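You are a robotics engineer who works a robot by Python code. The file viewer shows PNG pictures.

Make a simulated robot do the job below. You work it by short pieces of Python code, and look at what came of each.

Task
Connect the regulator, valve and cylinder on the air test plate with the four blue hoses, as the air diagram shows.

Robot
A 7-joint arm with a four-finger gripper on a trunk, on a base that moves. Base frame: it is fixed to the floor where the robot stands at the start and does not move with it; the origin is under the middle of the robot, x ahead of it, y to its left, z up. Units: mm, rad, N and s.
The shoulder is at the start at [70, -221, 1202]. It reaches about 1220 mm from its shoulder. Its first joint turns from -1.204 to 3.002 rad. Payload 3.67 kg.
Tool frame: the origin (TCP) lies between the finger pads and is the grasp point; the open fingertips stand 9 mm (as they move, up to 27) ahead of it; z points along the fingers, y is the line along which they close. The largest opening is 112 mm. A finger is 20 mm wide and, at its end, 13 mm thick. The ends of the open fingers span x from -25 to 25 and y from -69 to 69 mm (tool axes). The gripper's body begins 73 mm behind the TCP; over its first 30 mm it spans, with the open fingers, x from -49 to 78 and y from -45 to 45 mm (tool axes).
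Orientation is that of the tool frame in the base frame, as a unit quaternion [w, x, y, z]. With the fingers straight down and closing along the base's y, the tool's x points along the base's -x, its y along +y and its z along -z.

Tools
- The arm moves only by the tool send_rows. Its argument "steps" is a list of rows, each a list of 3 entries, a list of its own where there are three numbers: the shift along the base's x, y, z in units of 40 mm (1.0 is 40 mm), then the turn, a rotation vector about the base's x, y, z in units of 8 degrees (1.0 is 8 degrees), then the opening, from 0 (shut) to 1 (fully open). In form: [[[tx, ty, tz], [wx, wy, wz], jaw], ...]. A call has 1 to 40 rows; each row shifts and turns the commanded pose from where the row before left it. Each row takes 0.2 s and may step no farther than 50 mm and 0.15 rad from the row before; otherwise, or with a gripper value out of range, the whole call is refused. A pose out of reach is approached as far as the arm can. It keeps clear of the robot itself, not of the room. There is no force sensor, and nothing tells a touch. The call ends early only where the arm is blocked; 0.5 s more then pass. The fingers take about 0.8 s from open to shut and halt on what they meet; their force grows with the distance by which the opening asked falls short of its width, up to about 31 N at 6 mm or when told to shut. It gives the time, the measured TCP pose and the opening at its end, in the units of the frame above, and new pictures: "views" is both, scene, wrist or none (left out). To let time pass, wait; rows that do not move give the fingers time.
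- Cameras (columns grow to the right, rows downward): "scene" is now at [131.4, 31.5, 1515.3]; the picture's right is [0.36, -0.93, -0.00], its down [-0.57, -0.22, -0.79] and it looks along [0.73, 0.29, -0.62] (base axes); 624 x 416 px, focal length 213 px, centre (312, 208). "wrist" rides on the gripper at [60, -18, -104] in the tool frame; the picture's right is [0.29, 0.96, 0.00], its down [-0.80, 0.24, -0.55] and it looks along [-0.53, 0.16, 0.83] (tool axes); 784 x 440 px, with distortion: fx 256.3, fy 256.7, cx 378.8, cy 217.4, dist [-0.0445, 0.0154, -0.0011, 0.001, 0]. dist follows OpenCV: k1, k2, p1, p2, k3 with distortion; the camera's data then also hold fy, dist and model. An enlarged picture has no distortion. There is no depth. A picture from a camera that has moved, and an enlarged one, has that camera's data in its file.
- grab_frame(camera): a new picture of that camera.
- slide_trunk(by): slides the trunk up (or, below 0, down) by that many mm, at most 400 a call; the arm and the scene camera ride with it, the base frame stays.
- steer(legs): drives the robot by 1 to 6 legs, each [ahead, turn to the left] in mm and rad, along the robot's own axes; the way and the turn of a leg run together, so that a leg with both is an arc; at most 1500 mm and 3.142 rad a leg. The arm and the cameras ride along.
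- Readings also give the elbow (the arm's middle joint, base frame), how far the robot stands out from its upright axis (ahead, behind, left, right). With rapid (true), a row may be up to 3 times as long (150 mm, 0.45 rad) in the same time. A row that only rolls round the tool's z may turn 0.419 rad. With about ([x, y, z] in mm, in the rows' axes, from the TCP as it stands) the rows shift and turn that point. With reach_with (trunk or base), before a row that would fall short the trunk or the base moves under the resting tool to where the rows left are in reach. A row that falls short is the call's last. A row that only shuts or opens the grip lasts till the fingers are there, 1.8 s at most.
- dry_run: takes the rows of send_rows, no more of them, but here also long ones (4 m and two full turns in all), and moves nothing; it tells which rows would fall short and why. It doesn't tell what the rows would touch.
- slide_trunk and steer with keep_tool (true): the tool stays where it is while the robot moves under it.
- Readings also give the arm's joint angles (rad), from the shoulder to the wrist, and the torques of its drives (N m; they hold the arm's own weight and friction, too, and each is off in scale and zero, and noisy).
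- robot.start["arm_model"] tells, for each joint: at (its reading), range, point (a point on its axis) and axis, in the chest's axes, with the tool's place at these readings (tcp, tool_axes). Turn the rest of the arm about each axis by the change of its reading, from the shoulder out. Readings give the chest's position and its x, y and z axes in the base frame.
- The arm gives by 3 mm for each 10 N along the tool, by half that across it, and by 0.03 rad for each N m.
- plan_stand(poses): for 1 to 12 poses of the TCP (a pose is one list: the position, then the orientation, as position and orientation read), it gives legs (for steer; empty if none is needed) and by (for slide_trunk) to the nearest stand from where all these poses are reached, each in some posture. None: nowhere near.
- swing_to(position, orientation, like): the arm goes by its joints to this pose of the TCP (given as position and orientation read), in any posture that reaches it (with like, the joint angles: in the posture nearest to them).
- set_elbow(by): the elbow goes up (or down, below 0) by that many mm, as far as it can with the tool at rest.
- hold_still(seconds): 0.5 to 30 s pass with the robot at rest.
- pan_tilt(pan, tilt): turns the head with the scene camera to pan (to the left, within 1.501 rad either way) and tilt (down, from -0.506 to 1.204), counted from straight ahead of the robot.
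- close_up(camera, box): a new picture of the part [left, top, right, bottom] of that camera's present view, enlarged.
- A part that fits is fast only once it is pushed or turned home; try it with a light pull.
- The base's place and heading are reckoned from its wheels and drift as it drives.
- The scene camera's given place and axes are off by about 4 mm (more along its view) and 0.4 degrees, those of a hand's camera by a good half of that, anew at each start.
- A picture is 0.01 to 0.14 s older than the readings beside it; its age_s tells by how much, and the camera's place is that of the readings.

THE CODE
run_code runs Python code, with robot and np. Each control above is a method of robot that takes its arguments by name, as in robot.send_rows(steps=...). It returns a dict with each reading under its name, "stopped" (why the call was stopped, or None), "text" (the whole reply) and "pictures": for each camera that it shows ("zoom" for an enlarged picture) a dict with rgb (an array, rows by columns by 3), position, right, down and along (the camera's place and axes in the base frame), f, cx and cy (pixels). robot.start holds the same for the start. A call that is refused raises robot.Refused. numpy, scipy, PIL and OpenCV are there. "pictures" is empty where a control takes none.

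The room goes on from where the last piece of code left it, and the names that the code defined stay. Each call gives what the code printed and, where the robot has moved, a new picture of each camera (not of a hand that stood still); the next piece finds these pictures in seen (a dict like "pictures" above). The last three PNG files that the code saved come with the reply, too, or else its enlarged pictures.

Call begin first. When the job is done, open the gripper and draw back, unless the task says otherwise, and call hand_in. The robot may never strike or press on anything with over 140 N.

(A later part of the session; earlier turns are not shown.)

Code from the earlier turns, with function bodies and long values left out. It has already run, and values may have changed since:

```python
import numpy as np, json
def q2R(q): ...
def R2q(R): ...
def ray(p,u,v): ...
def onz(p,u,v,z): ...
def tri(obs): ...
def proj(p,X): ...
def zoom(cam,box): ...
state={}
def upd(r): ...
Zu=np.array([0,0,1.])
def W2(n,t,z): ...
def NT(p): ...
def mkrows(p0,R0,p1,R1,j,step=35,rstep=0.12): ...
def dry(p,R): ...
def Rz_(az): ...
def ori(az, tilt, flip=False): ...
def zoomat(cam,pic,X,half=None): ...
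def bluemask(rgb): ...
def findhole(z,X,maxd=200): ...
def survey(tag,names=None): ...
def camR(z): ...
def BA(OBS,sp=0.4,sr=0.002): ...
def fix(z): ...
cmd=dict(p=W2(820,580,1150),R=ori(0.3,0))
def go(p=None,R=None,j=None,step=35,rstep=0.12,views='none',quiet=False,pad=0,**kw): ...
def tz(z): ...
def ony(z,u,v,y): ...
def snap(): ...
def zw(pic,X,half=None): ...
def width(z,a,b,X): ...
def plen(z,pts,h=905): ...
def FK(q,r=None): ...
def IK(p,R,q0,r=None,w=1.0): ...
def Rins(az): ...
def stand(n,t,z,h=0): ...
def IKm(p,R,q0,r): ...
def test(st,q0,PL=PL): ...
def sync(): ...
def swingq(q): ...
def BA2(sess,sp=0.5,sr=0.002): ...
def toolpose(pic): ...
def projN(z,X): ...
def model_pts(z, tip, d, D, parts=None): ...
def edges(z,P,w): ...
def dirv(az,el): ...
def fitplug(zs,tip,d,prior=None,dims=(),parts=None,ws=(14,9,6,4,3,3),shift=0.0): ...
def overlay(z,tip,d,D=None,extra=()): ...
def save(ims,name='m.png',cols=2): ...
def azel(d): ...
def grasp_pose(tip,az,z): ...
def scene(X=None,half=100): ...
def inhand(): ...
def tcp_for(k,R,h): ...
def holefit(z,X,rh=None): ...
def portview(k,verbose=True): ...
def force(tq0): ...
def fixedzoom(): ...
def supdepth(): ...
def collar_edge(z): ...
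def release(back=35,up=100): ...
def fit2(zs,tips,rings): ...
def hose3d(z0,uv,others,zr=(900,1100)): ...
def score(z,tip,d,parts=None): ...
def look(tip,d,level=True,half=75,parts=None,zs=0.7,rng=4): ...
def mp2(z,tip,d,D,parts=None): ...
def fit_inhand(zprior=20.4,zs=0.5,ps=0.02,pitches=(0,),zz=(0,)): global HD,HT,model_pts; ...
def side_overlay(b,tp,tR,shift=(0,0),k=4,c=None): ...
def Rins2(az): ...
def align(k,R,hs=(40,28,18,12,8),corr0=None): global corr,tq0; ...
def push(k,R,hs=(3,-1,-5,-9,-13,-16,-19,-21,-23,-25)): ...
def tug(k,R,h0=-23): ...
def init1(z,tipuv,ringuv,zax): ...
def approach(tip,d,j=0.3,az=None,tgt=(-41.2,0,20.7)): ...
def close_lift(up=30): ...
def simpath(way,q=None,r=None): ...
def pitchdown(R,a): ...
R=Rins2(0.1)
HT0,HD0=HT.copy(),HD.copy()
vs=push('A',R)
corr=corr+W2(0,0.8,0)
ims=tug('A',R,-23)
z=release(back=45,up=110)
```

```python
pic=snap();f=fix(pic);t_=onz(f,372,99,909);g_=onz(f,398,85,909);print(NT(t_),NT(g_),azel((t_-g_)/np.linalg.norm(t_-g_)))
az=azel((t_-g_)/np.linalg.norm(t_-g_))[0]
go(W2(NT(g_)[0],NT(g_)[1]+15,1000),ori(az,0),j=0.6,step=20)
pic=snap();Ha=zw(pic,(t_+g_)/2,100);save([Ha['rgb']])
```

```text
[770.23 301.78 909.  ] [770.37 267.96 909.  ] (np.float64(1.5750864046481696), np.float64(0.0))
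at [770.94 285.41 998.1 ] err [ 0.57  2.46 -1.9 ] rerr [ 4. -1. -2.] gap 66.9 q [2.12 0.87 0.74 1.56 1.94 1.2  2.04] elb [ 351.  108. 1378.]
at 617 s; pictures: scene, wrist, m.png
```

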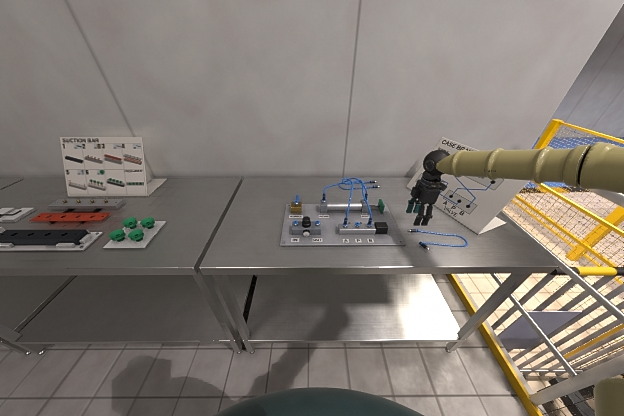

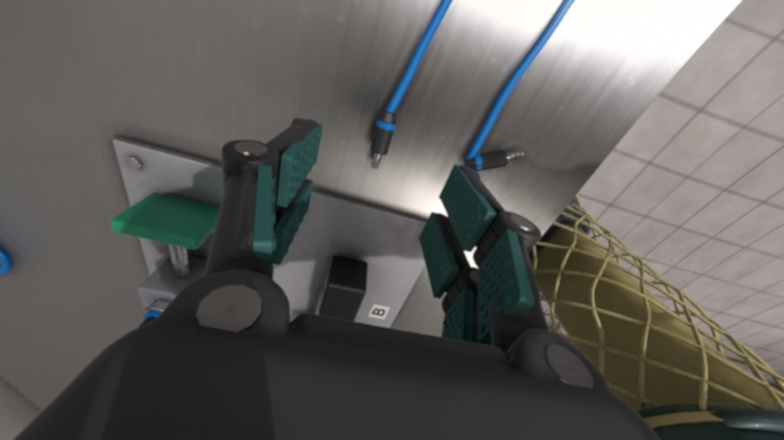

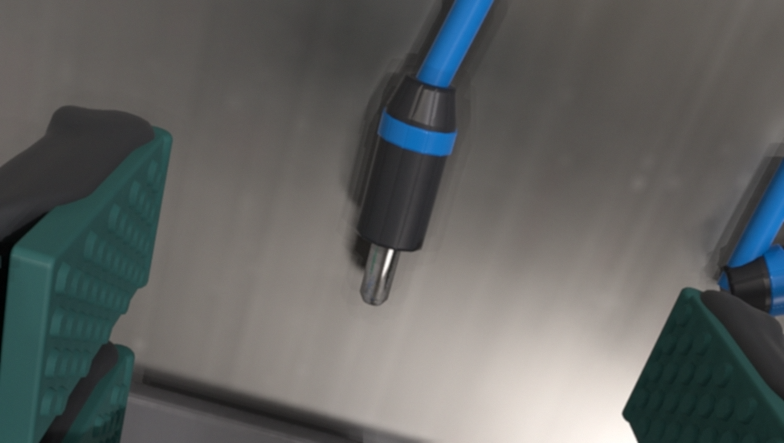

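```python
tip,d=init1(Ha,(374,298),(417,132),909.0)
ims=approach(tip,d)[-2:]
ims+=close_lift();save(ims)
```

```text
[769.73 300.88 908.93] (np.float64(1.6076715511625266), np.float64(0.00047432402008510007))
tool-cmd [ 0.05  1.3  -1.37] tip [769.86 301.07 907.96] [1.61 0.  ] | in tool [-38.17   0.06  51.24] [-1.  0. -0.]
tool-cmd [ 1.16  0.14 -0.38] tip [770.2  300.1  908.49] [1.6 0. ] | in tool [-41.31   0.83  34.26] [-1.  0. -0.]
tool-cmd [1.04 1.48 0.35] tip [770.38 300.33 909.21] [1.61 0.  ] | in tool [-40.2    0.16  25.91] [-1.  0. -0.]
tool-cmd [ 0.52  1.7  -0.47] tip [769.29 300.55 908.38] [1.61 0.  ] | in tool [-40.65   0.41  20.74] [-1.  0. -0.]
off [-0.63 -1.48 -0.06] last e [-0.39 -0.56 -0.04]
gap 14.0 HT [-40.39  -0.59  20.35] HD [-1.0, -0.006, -0.008] ring [-6.4  -0.39 20.61]
gap 14.0 HT [-40.62  -0.74  20.75] HD [-1.0, -0.012, -0.007] ring [-6.62 -0.33 20.97]
at 629 s; pictures: scene, wrist, m.png
```

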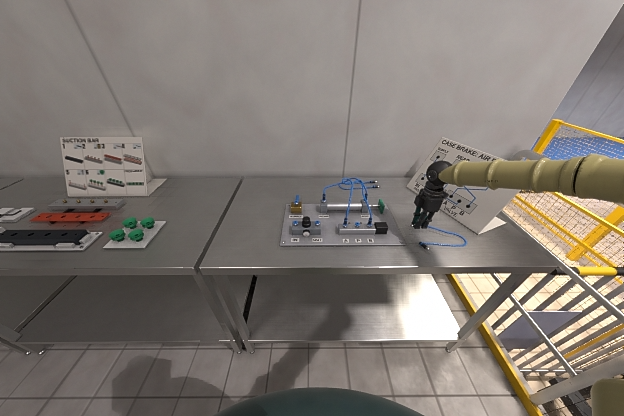

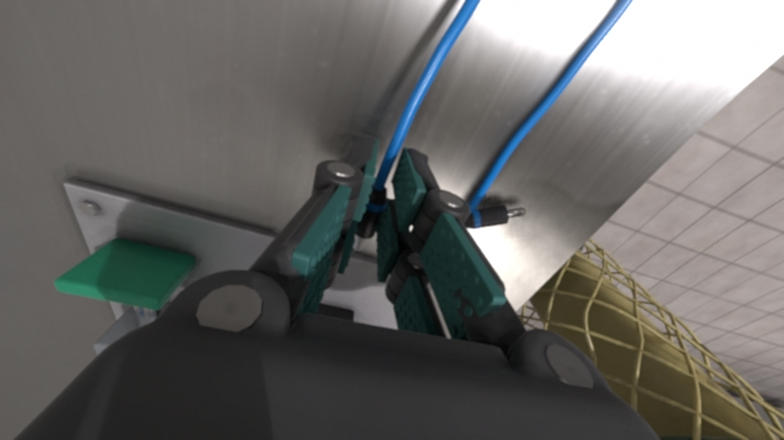

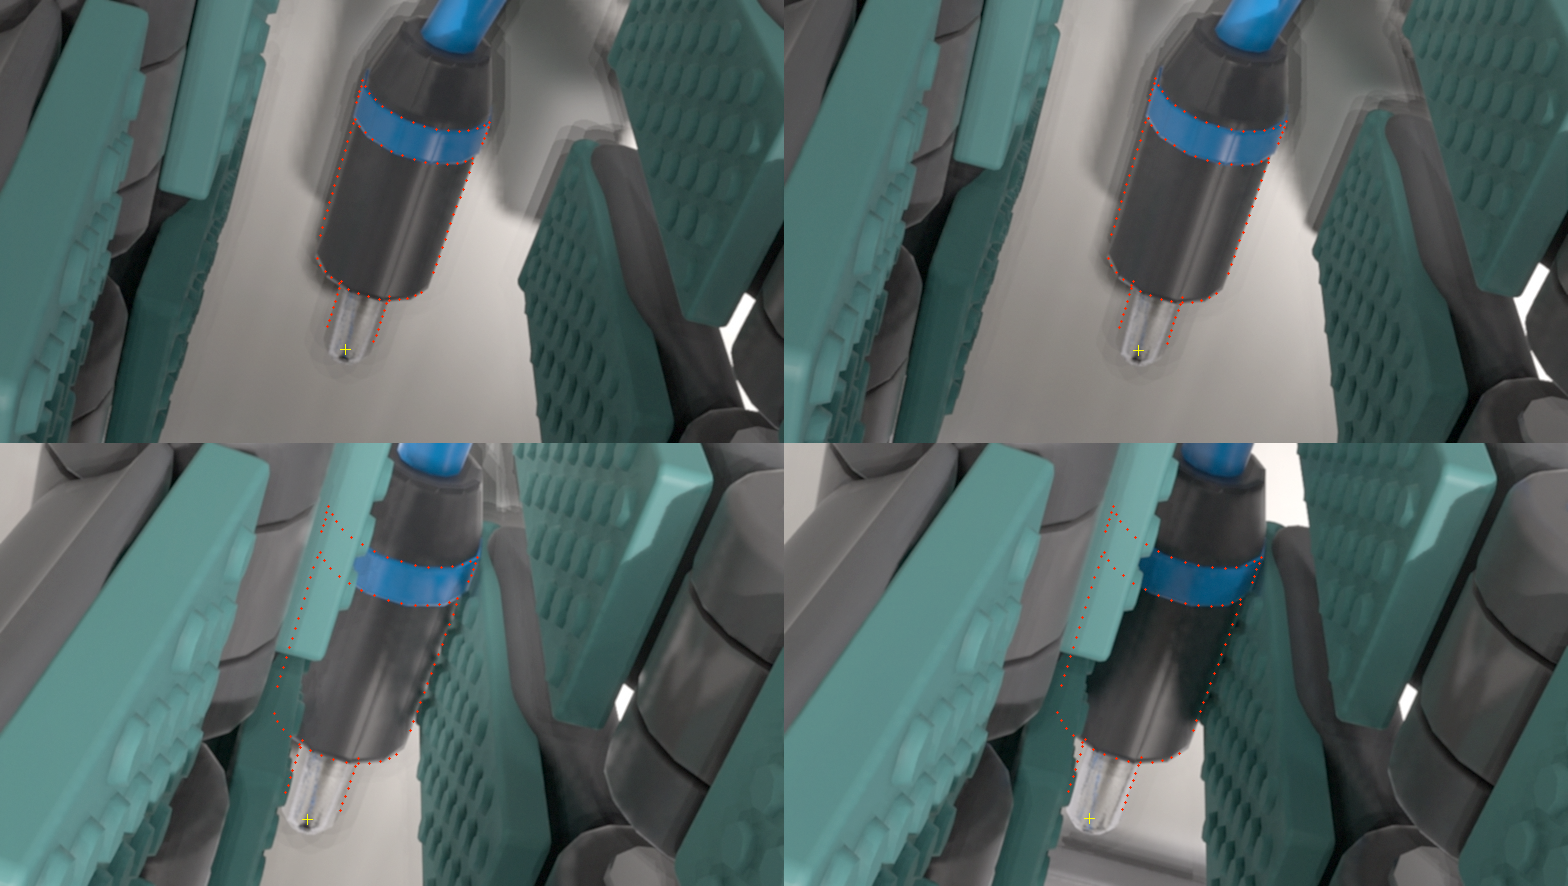

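```python
HT=np.array([-40.5,-0.55,20.55]);HD=np.array([-1.,-0.005,-0.006]);HD/=np.linalg.norm(HD)
go(W2(745,250,1120),step=12);go(W2(700,270,1380),ori(2.2,0),step=12);ims=[scene(W2(720,300,1130),130)['rgb']]
simpath([(W2(630,600,1380),ori(np.pi,-0.4)),(W2(660,900,1370),ori(np.pi+0.3,-1.0)),(W2(790,990,1340),Rins2(0.5))])
save(ims)
```

```text
at [ 746.13  252.47 1118.2 ] err [ 1.13  2.47 -1.8 ] rerr [-2.  1. -6.] gap 14.0 q [2.29 0.94 0.76 1.58 1.98 1.38 1.96] elb [ 298.   88. 1416.]
at [ 700.65  270.29 1377.6 ] err [ 0.65  0.29 -2.4 ] rerr [1. 4. 2.] gap 14.0 q [2.5  0.89 0.93 1.46 2.09 1.77 1.37] elb [ 263.  108. 1491.]
[ 630.  600. 1380.] [2.51 0.69 1.18 1.93 1.94 1.4  1.12] 0.0 [ 299.  186. 1553.]
[ 660.  900. 1370.] [2.44 0.26 1.24 1.94 1.28 1.03 1.58] 0.0 [ 379.  389. 1603.]
[ 790.  990. 1340.] [2.11 0.17 1.21 1.77 0.24 0.95 1.97] 0.0 [ 491.  434. 1475.]
every row is in reach
at 639 s; pictures: scene, wrist, m.png
```

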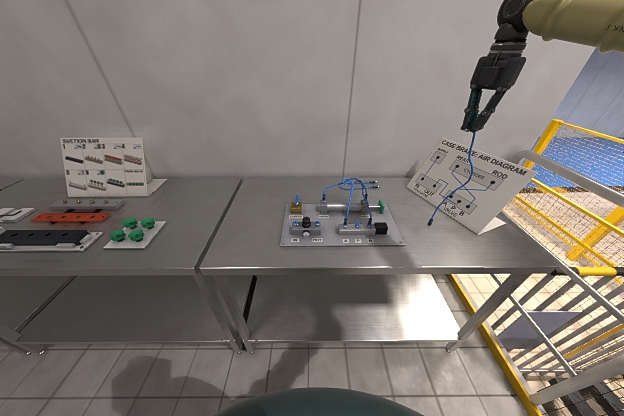

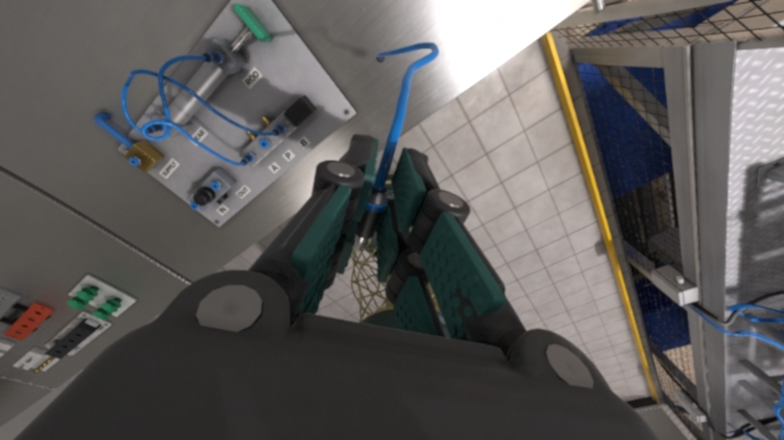

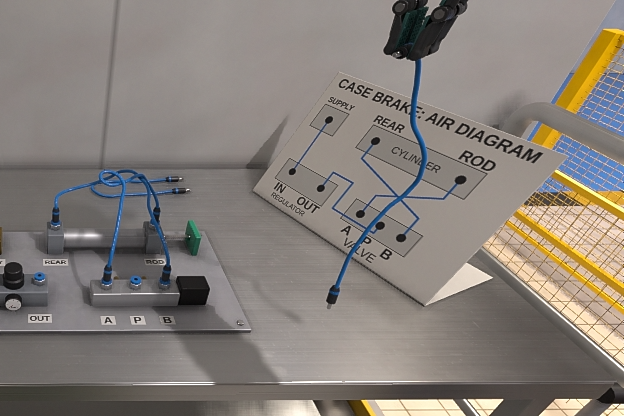

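```python
go(W2(610,600,1400),ori(np.pi,-0.4),step=12,rstep=0.05);go(W2(660,900,1380),ori(np.pi+0.3,-1.0),step=12,rstep=0.05);go(W2(770,1000,1340),Rins2(0.5),step=8,rstep=0.05)
robot.hold_still(seconds=4);b=scene(W2(820,950,1120),130);save([b['rgb']])
```

```text
at [ 613.36  602.17 1399.3 ] err [ 3.36  2.17 -0.7 ] rerr [-1. -1. -2.] gap 14.0 q [2.54 0.69 1.19 1.93 1.98 1.42 1.12] elb [ 286.  190. 1563.]
at [ 660.39  902.12 1377.8 ] err [ 0.39  2.12 -2.2 ] rerr [ 3.  1. -0.] gap 14.0 q [2.47 0.26 1.22 1.93 1.31 1.   1.57] elb [ 365.  392. 1613.]
at [ 770.96 1002.02 1337.6 ] err [ 0.96  2.02 -2.4 ] rerr [ 6. -1. -1.] gap 14.0 q [2.15 0.14 1.18 1.8  0.26 0.98 2.03] elb [ 480.  451. 1493.]
at 665 s; pictures: scene, wrist, m.png
```

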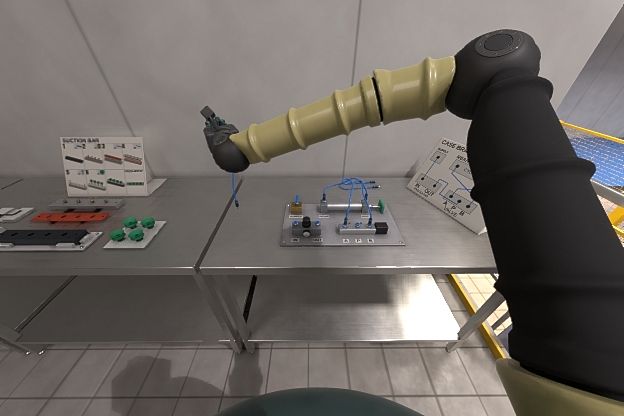

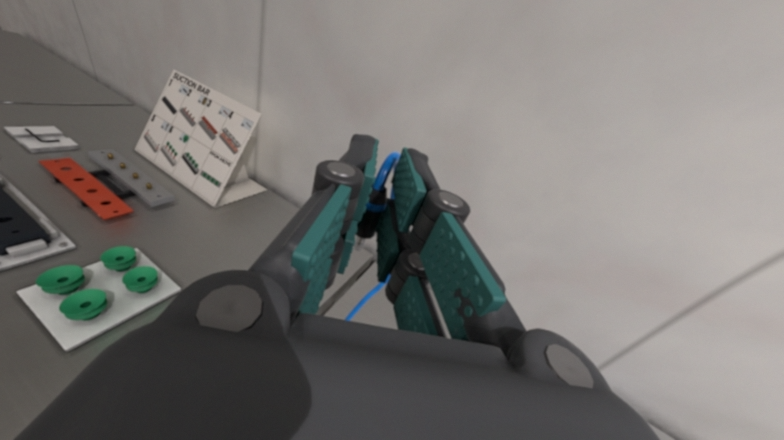

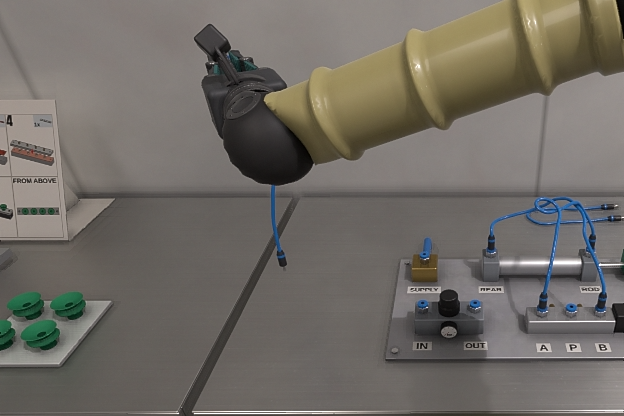

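```python
for zz in(965,980):print(NT(onz(b,284,269,zz)))
R=Rins2(0.5)
go(W2(765,1000,1278),step=6);go(W2(762,920,1240),step=6);ims=[scene(W2(820,900,1050),110)['rgb']]
go(W2(760,830,1180),step=6);go(W2(757,740,1110),step=6);ims.append(scene(W2(820,870,1020),100)['rgb'])
go(tcp_for('OUT',R,50),R,step=6);ims.append(scene(W2(820,850,980),90)['rgb']);save(ims)
```

```text
[ 864.05 1039.24  965.  ]
[ 844.17 1030.73  980.  ]
at [ 767.33 1003.31 1277.  ] err [ 2.33  3.31 -1.  ] rerr [ 6.  0. -1.] gap 14.0 q [2.08 0.13 1.15 1.82 0.16 1.05 2.08] elb [ 501.  460. 1461.]
at [ 761.77  921.47 1238.6 ] err [-0.23  1.47 -1.4 ] rerr [ 5.  2. -1.] gap 14.0 q [2.05 0.26 1.08 1.96 0.04 1.06 2.12] elb [ 499.  387. 1442.]
at [ 760.13  833.08 1177.  ] err [ 0.13  3.08 -3.  ] rerr [5. 2. 2.] gap 14.0 q [ 1.99  0.42  1.    2.06 -0.13  1.06  2.16] elb [ 490.  309. 1402.]
at [ 755.91  742.83 1108.7 ] err [-1.09  2.83 -1.3 ] rerr [ 6.  0. -1.] gap 14.0 q [ 1.91  0.58  0.92  2.12 -0.35  1.04  2.21] elb [ 468.  233. 1352.]
at [ 753.55  679.53 1049.1 ] err [-1.5   1.93 -1.69] rerr [ 6. -1. -1.] gap 14.0 q [ 1.83  0.68  0.86  2.12 -0.53  1.01  2.26] elb [ 448.  185. 1308.]
at 684 s; pictures: scene, wrist, m.png
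```

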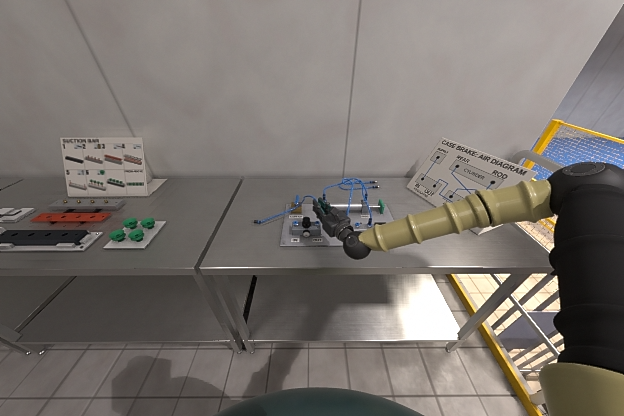

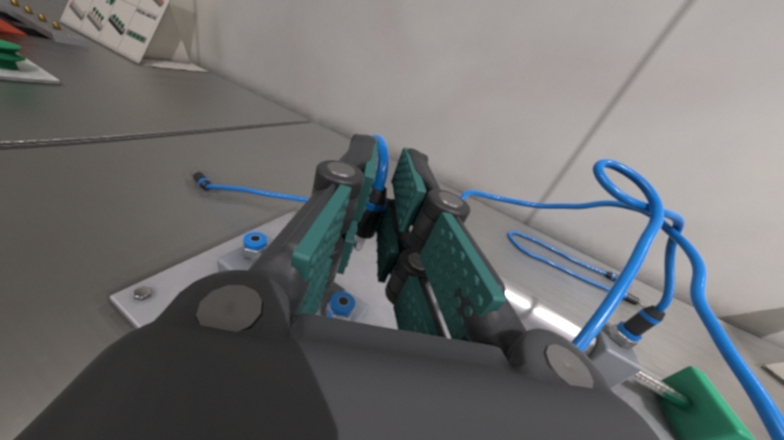

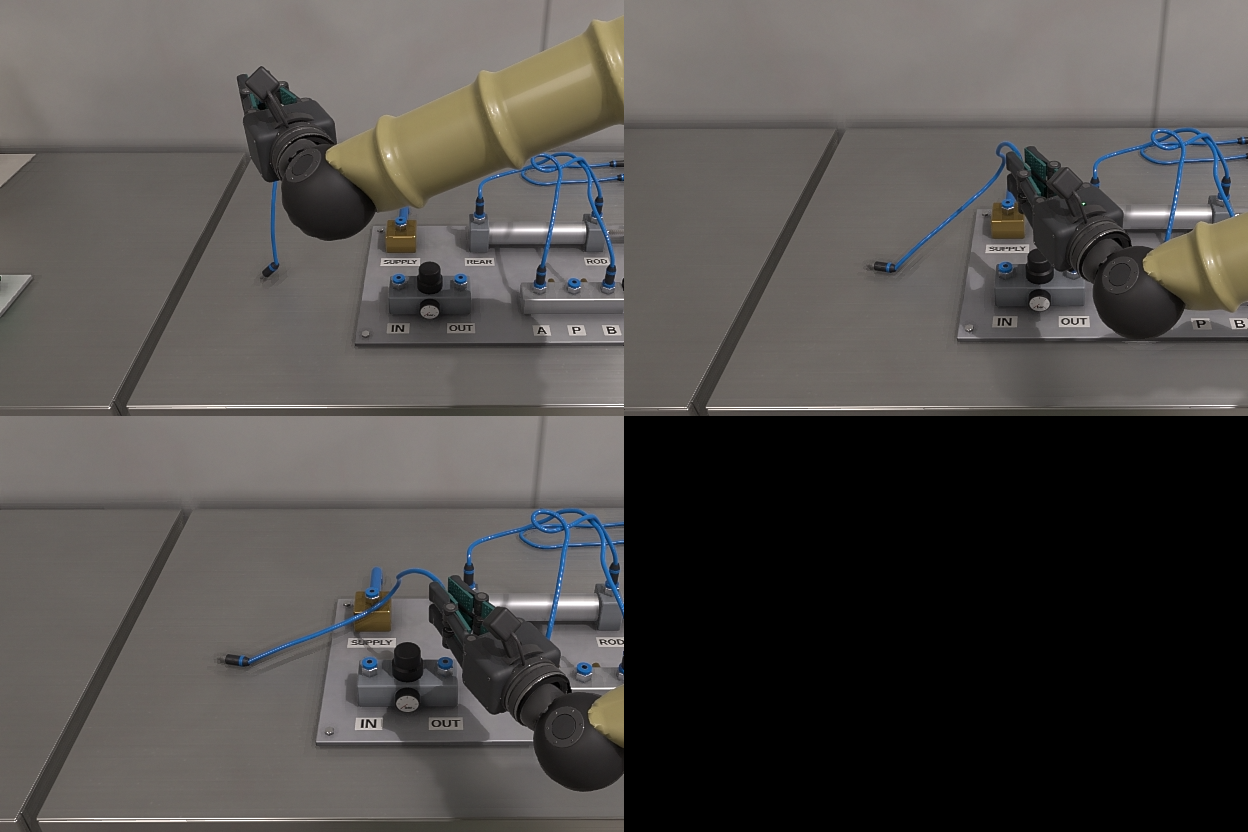

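```python
vs=align('OUT',R,corr0=W2(0,-1.5,1.5));print(state['q'])
save([v['im'] for v in vs[-2:]]+[scene(W2(780,700,980),52)['rgb']])
```

```text
OUT h=40.5 tip-port(reading) [-1.58  0.07 40.47] tool-cmd [-1.53  1.42 -1.05] | by picture [-0.74  0.04 41.14] n=72 tq [42.04 -3.25 16.56  0.17 -1.11  1.08 -0.07]
OUT h=27.7 tip-port(reading) [ 0.55  1.02 27.68] tool-cmd [-0.16  2.33 -0.72] | by picture [ 0.94  0.76 27.95] n=72 tq [41.67 -3.04 15.57 -0.51 -0.94  1.    0.05]
OUT h=17.7 tip-port(reading) [ 0.31 -0.29 17.67] tool-cmd [ 0.11  1.57 -0.77] | by picture [ 0.16 -0.26 17.54] n=50 tq [42.32 -3.11 17.16 -0.46 -1.02  1.08  0.06]
OUT h=11.6 tip-port(reading) [-0.8   1.12 11.56] tool-cmd [-0.88  2.84 -1.07] | by picture [-0.35  0.35 11.73] n=52 tq [41.77 -2.51 16.54  0.72 -1.02  0.94 -0.17]
OUT h=8.4 tip-port(reading) [-0.13  0.26  8.41] tool-cmd [-0.36  2.01 -0.37] | by picture [-0.15  0.33  8.42] n=52 tq [41.87 -3.28 16.26  0.62 -0.96  1.02 -0.09]
corr [ 0.3  -2.14  0.56]
[ 1.77  0.67  0.85  2.08 -0.59  1.04  2.29]
at 690 s; pictures: scene, wrist, m.png
```

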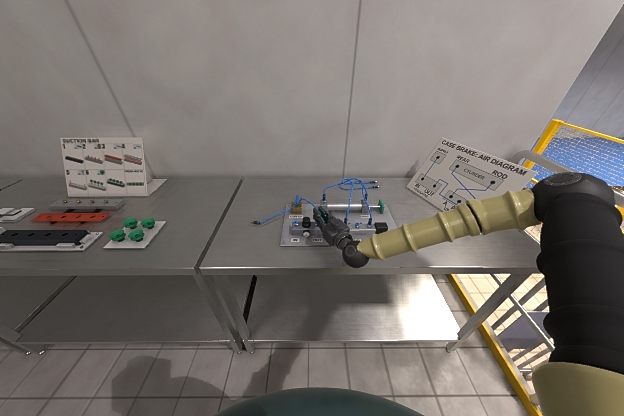

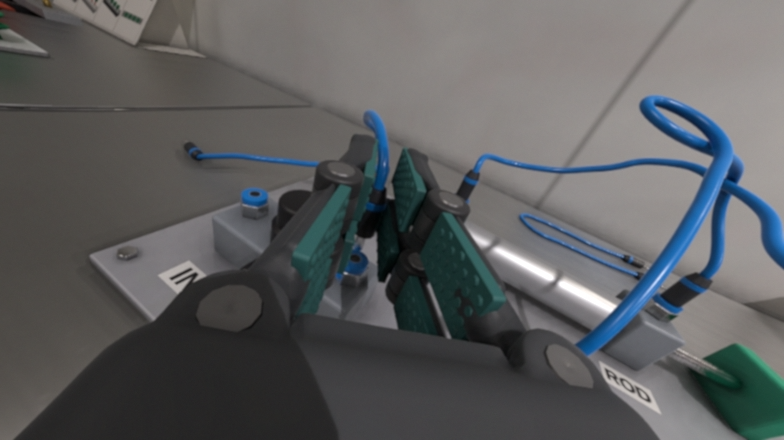

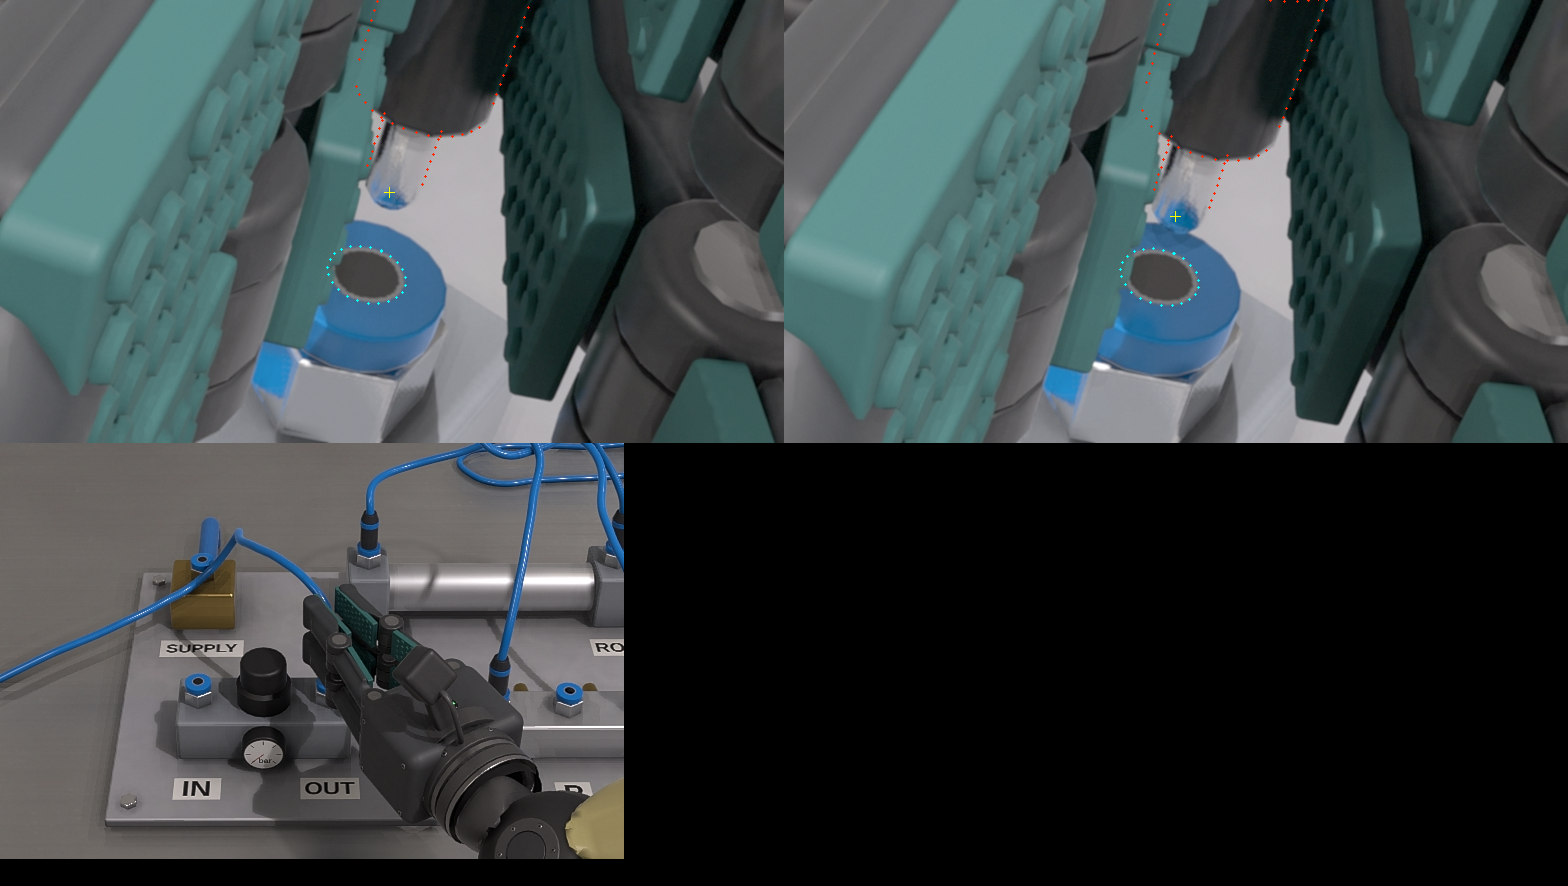

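```python
corr=corr+0.2*R[:,1]*-1
vs=push('OUT',R);save([v['im'] for v in (vs[1],vs[-1])])
```

```text
3 tip-port [ 0.15 -1.    3.3 ] F [-0.78 -0.76  0.6 ]
-1 tip-port [ 0.09 -0.23  0.75] F [-0.48 -0.95 -0.75]
-5 tip-port [-0.54 -0.38 -2.53] F [ 2.23  0.17 -2.27]
-9 tip-port [-1.63  0.38 -6.86] F [ 0.93 -0.94 -3.84]
-13 tip-port [-0.17  0.48 -8.16] F [-2.04 -1.75 -8.27]
-16 tip-port [-0.52 -0.01 -8.19] F [  0.95  -1.37 -12.51]
-19 tip-port [ -0.92  -0.34 -12.84] F [-0.06 -1.89 -9.77]
-21 tip-port [ -2.04   1.32 -12.48] F [  0.49   1.18 -15.72]
-23 tip-port [ -1.02   1.11 -12.43] F [  1.37   1.23 -21.95]
at 700 s; pictures: scene, wrist, m.png
```

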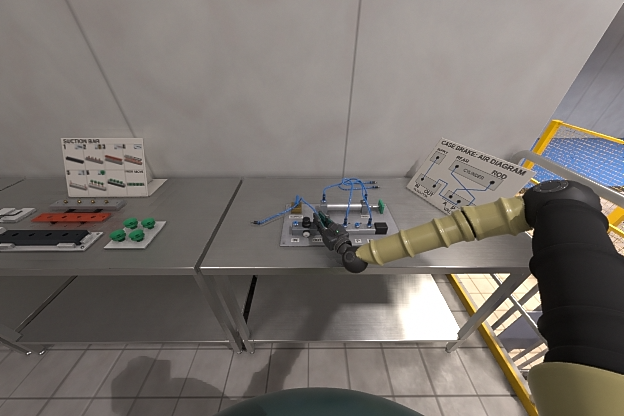

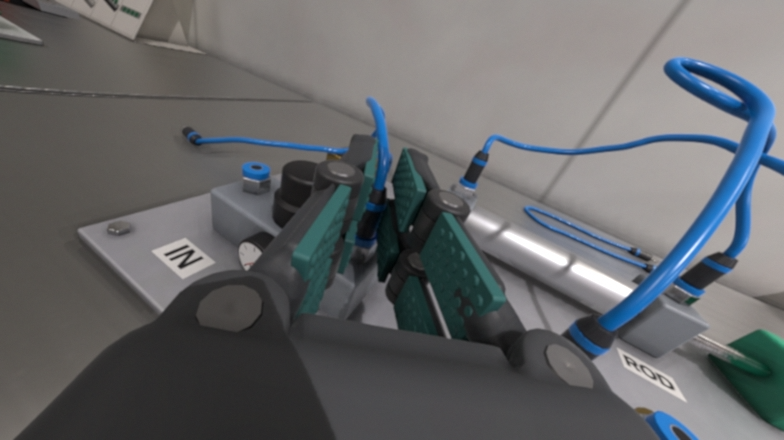

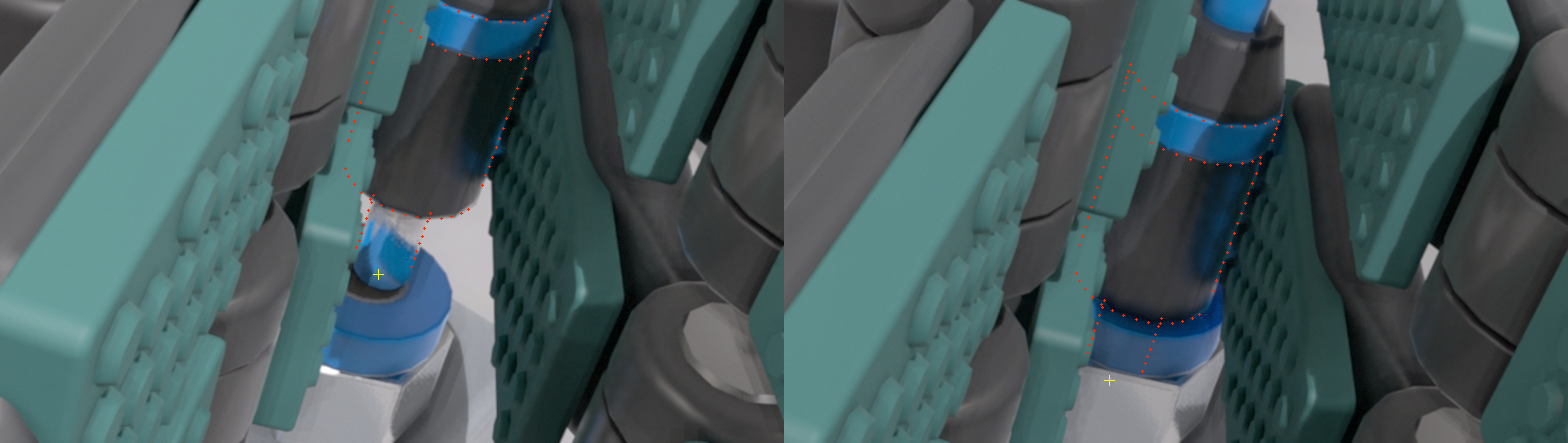

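```python
def release(back=35,up=100,j=0.22):
    go(j=j,pad=3,quiet=True);go(cmd['p']-back*cmd['R'][:,2]+4*Zu,step=6,quiet=True)
    pic=snap();z=zoom('wrist',[270,130,470,300]);go(cmd['p']+up*Zu,step=15);return z
ims=tug('OUT',R,-24)
z=release(back=45,up=130,j=0.175);ims.append(z['rgb'])
go(W2(740,880,1130),ori(np.pi,-0.6),j=0.7,step=20,rstep=0.08)
go(W2(800,980,1040),ori(1.9,0),step=20,rstep=0.08)
ims.append(scene(W2(820,850,980),90)['rgb']);save(ims)
```

```text
pull -14.5 [ 2.33 -3.23 -2.  ] 985.2
pull -12.5 [ 2.   -1.87  2.94] 985.3
pull -11.5 [ 2.15 -1.76  4.28] 985.3
seat -24 [  1.65  -1.62 -21.09] 984.8
seat -15 [ 1.95 -1.79 -3.76] 985.1
at [ 714.64  656.42 1118.1 ] err [-1.12  2.36 -1.98] rerr [ 8. -1.  0.] gap 19.7 q [ 1.98  0.77  0.84  2.25 -0.44  0.99  2.22] elb [ 406.  150. 1354.]
at [ 739.31  880.64 1129.  ] err [-0.69  0.64 -1.  ] rerr [ 4. -2. -4.] gap 78.3 q [2.21 0.1  1.02 1.75 1.51 1.02 1.65] elb [ 468.  471. 1517.]
at [ 800.46  983.44 1037.6 ] err [ 0.46  3.44 -2.4 ] rerr [-7.  4. -8.] gap 78.3 q [ 1.88 -0.15  1.1   1.03  2.11  1.33  2.28] elb [ 528.  602. 1362.]
at 721 s; pictures: scene, wrist, m.png
```

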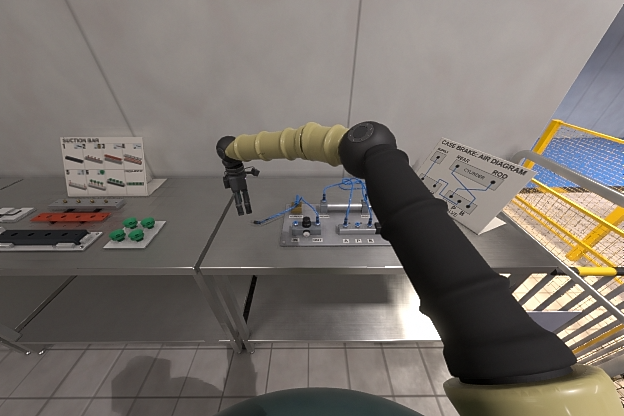

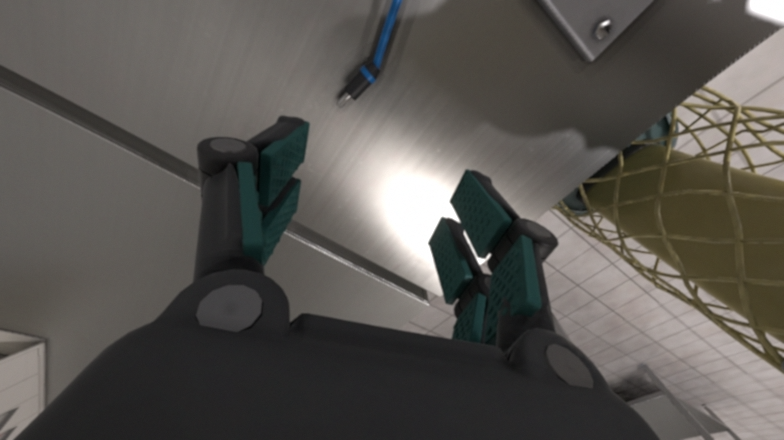

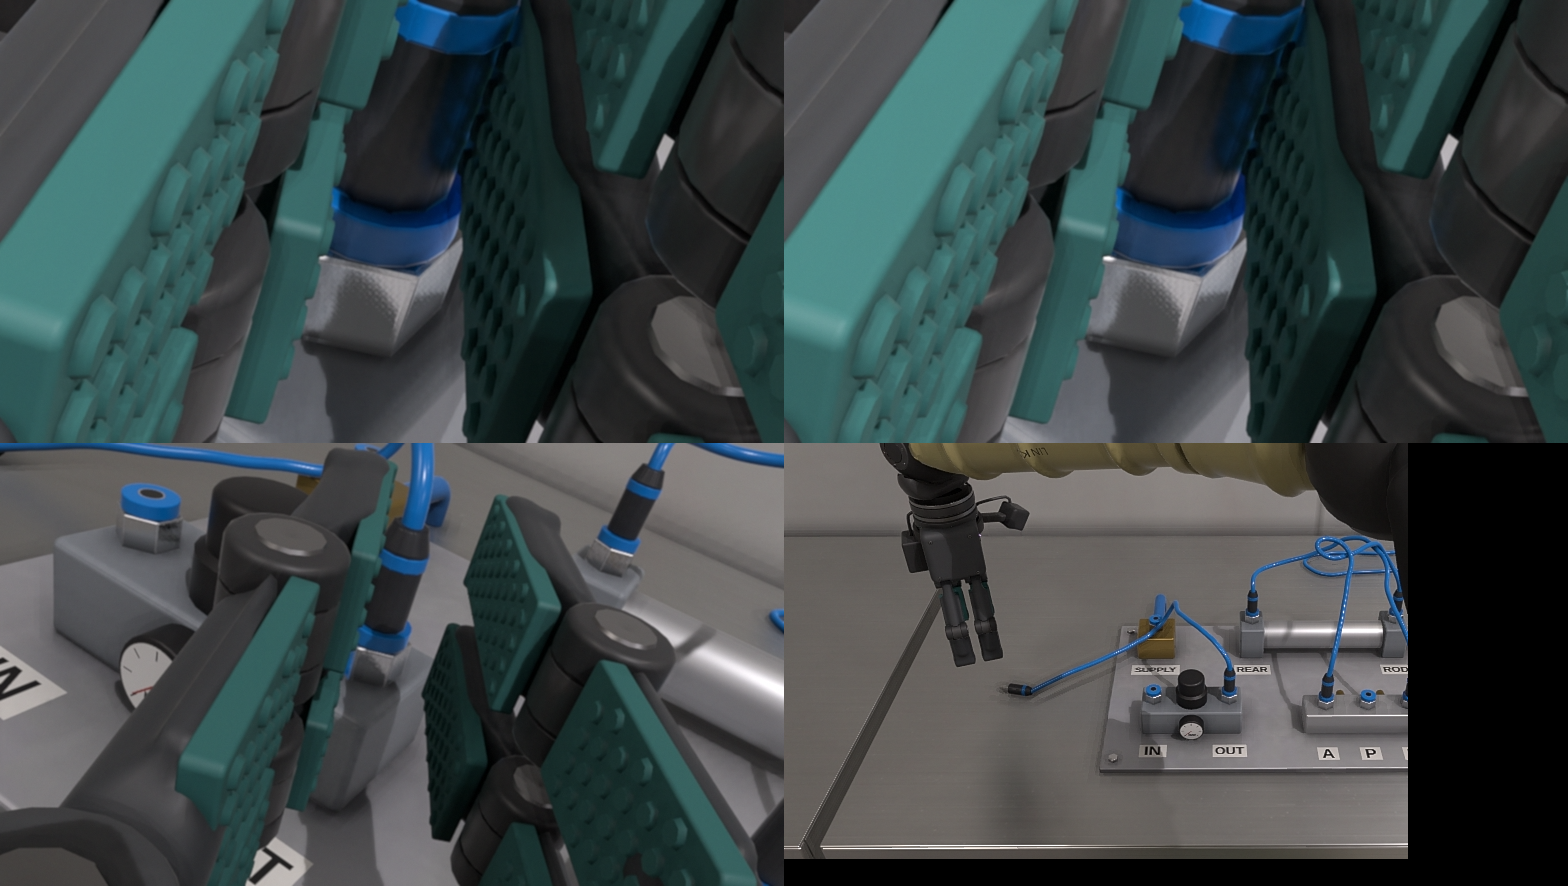

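```python
pic=snap();f=fix(pic);g_=onz(f,366,74,909)
go(W2(NT(g_)[0],NT(g_)[1]+15,995),ori(1.6,0),j=0.6,step=20)
pic=snap();Ha=zw(pic,g_,100);save([Ha['rgb']])
```

```text
at [832.79 967.49 992.9 ] err [-2.29  2.87 -2.1 ] rerr [-4.  1. -3.] gap 67.1 q [ 1.82 -0.17  1.04  0.93  2.12  1.3   2.49] elb [ 540.  610. 1331.]
at 724 s; pictures: scene, wrist, m.png
```

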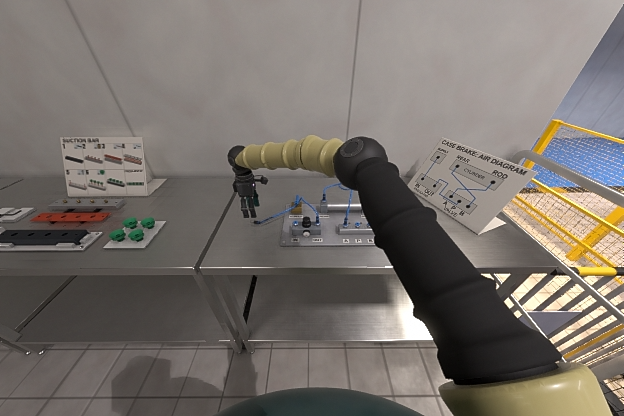

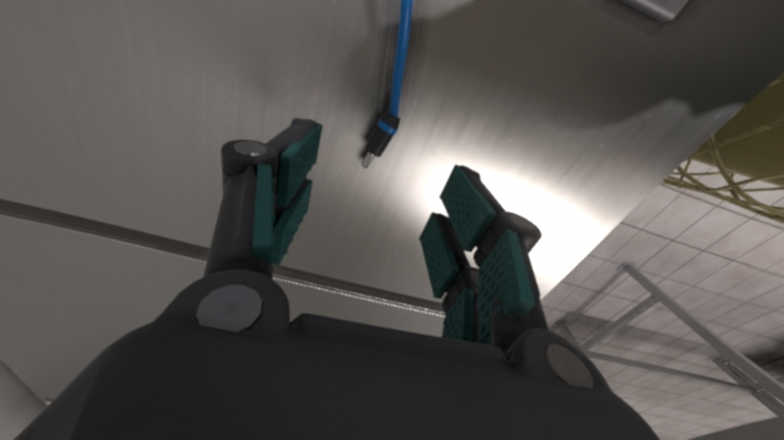

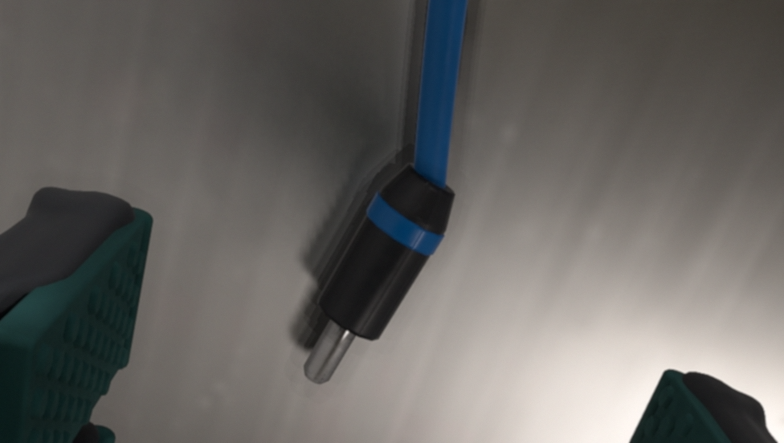

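```python
tip,d=init1(Ha,(316,375),(405,222),909.0)
a=azel(d)[0];azg=a+0.17;print(a,azg)
ims=approach(tip,d,j=0.3,az=azg,tgt=(1.6-43*np.cos(0.17),2-43*np.sin(0.17),20.7))[-1:]
for j in(0.24,0.19,0.15):go(j=j,pad=1,quiet=True)
z,pic=inhand();ims.append(overlay(tz(z),np.array([-41.3,0,20.7]),np.array([-1.,0,0])))
save(ims)
```

```text
[840.29 981.99 909.08] (np.float64(1.3496501506837892), np.float64(0.00043482607890219497))
1.3496501506837892 1.5196501506837892
tool-cmd [ 0.56  2.98 -0.42] tip [841.19 981.93 908.6 ] [ 1.35 -0.  ] | in tool [-35.99  -5.77  51.62] [-0.99 -0.17 -0.  ]
tool-cmd [-0.9   2.63  0.13] tip [839.42 981.66 908.34] [ 1.35 -0.  ] | in tool [-40.8   -4.91  34.46] [-0.99 -0.17 -0.01]
tool-cmd [ 0.9   3.11 -0.89] tip [841.1  981.86 908.05] [ 1.35 -0.  ] | in tool [-40.44  -4.99  25.39] [-0.99 -0.16 -0.  ]
tool-cmd [-0.59  3.14  0.01] tip [840.08 981.88 908.51] [ 1.35 -0.  ] | in tool [-40.62  -5.7   20.77] [-0.99 -0.16 -0.  ]
off [-0.17 -2.95 -0.33] last e [ 0.41 -0.18 -0.07]
at 735 s; pictures: scene, wrist, m.png
```

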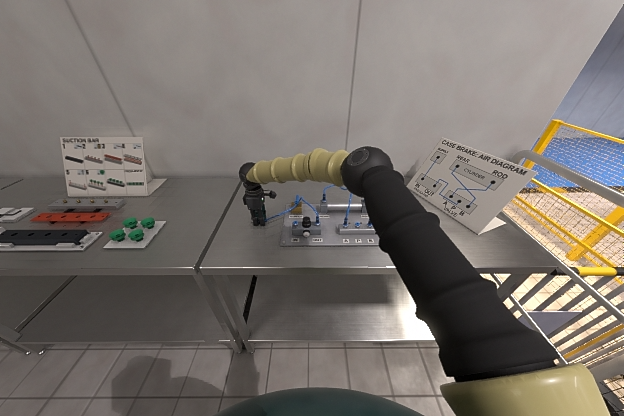

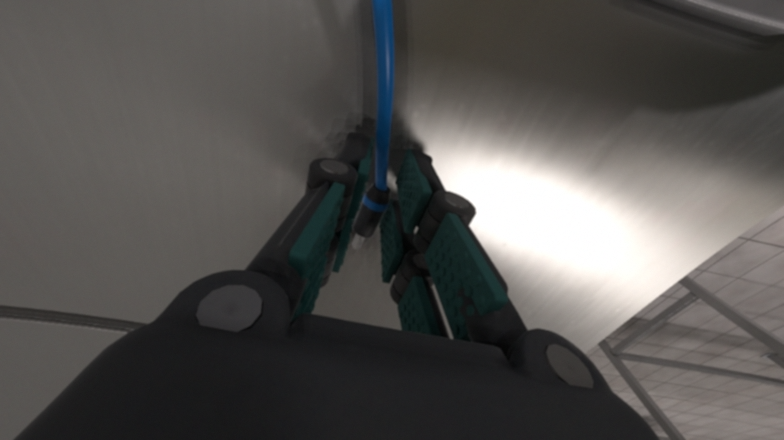

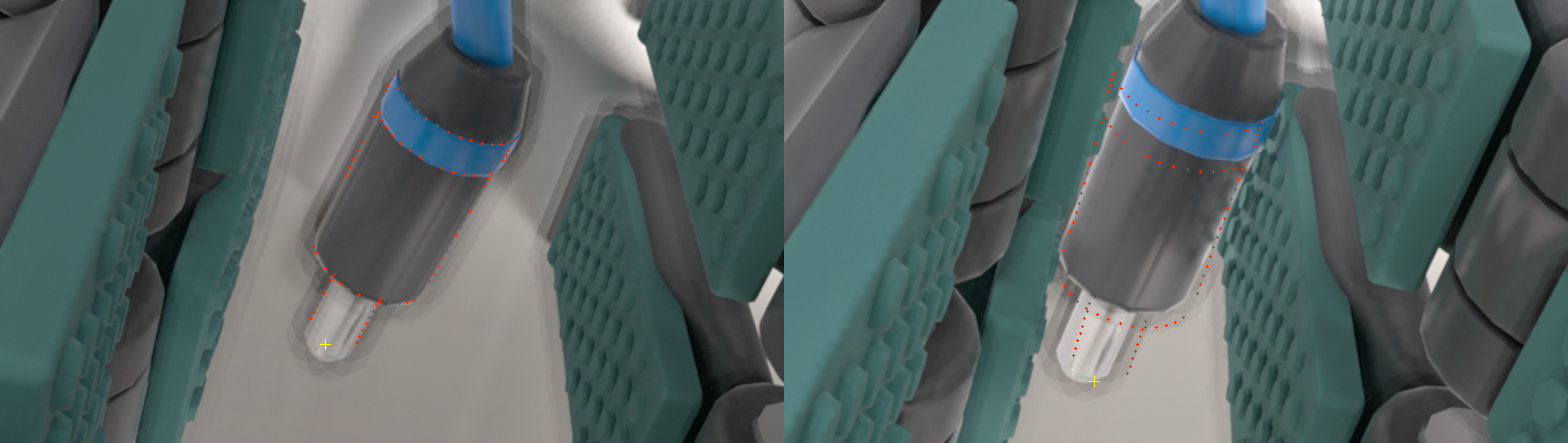

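```python
go(cmd['p']+2.0*cmd['R'][:,0],step=2)
go(j=0.0,pad=3,quiet=True);ims=[fit_inhand(zs=1,ps=0.2,pitches=np.arange(-0.1,0.5,0.05))]
go(cmd['p']+W2(0,-5,30),step=6);ims.append(fit_inhand(zs=1,ps=0.2,pitches=np.arange(-0.1,0.5,0.05)));save(ims)
```

```text
at [832.15 940.08 928.5 ] err [-0.51  3.49 -0.95] rerr [-2.  1. -3.] gap 16.7 q [ 1.77 -0.13  1.    1.    2.09  1.21  2.58] elb [ 542.  588. 1305.]
gap 13.9 HT [-40.98  -0.29  20.52] HD [-1.0, 0.005, 0.004] ring [-6.98 -0.45 20.37]
at [831.94 934.22 957.7 ] err [-0.72  2.63 -1.75] rerr [-2.  1. -3.] gap 13.6 q [ 1.81 -0.11  1.01  1.02  2.1   1.23  2.58] elb [ 541.  580. 1324.]
gap 13.6 HT [-41.03  -0.32  20.55] HD [-1.0, -0.0, 0.004] ring [-7.03 -0.31 20.4 ]
at 739 s; pictures: scene, wrist, m.png
```

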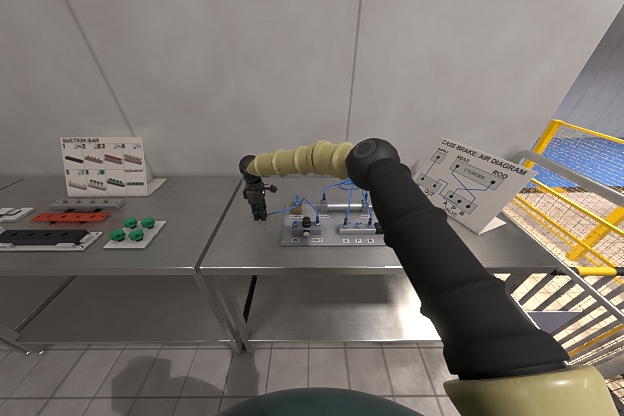

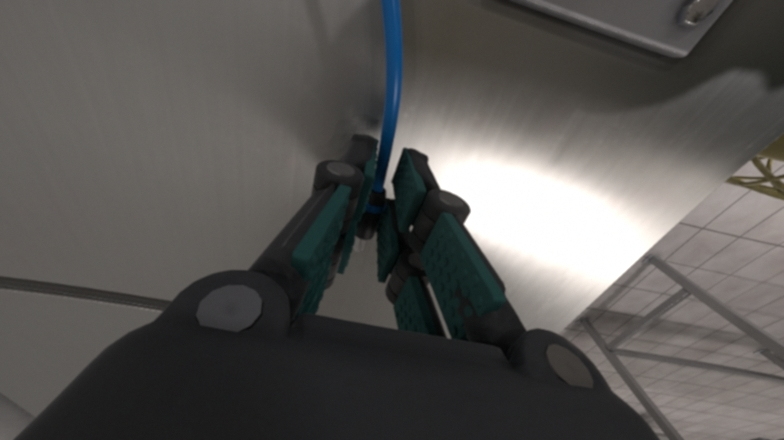

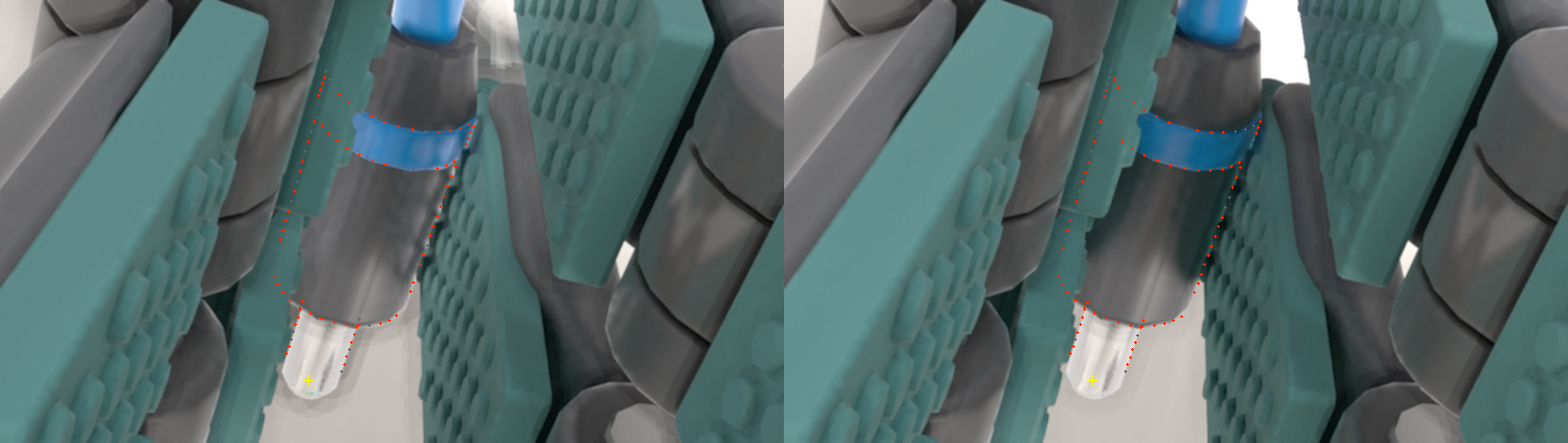

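```python
HT=np.array([-41.0,-0.25,20.5]);HD=np.array([-1.,0,0.003]);HD/=np.linalg.norm(HD)
go(W2(780,890,1110),ori(1.9,0),step=10,rstep=0.05);ims=[scene(W2(800,750,1050),90)['rgb']]
go(W2(690,740,1200),ori(2.9,-0.3),step=10,rstep=0.05);ims.append(scene(W2(780,680,1080),90)['rgb'])
go(W2(700,590,1170),ori(np.pi,-1.0),step=10,rstep=0.05);ims.append(scene(W2(780,620,1050),90)['rgb'])
R=Rins2(0.0);go(tcp_for('P',R,70),R,step=8,rstep=0.05);ims.append(scene(W2(780,620,1020),80)['rgb'])
save(ims)
```

```text
at [ 779.36  893.36 1108.2 ] err [-0.64  3.36 -1.8 ] rerr [-1.  5. -5.] gap 13.6 q [2.   0.05 1.13 1.27 2.12 1.34 2.3 ] elb [ 518.  500. 1425.]
at [ 688.54  743.63 1199.  ] err [-1.46  3.63 -1.  ] rerr [ 4. -5.  1.] gap 13.6 q [2.22 0.39 1.16 1.83 1.82 1.3  1.56] elb [ 439.  325. 1512.]
at [ 698.64  593.34 1168.8 ] err [-1.36  3.34 -1.2 ] rerr [10.  1.  3.] gap 13.6 q [2.29 0.72 0.92 2.27 0.8  1.13 1.81] elb [ 359.  170. 1472.]
at [ 743.64  525.79 1064.2 ] err [-2.44  3.03 -2.28] rerr [ 8. -2.  7.] gap 13.6 q [ 1.93  0.79  0.77  2.23 -0.24  1.4   2.16] elb [ 407.  139. 1329.]
at 755 s; pictures: scene, wrist, m.png
```

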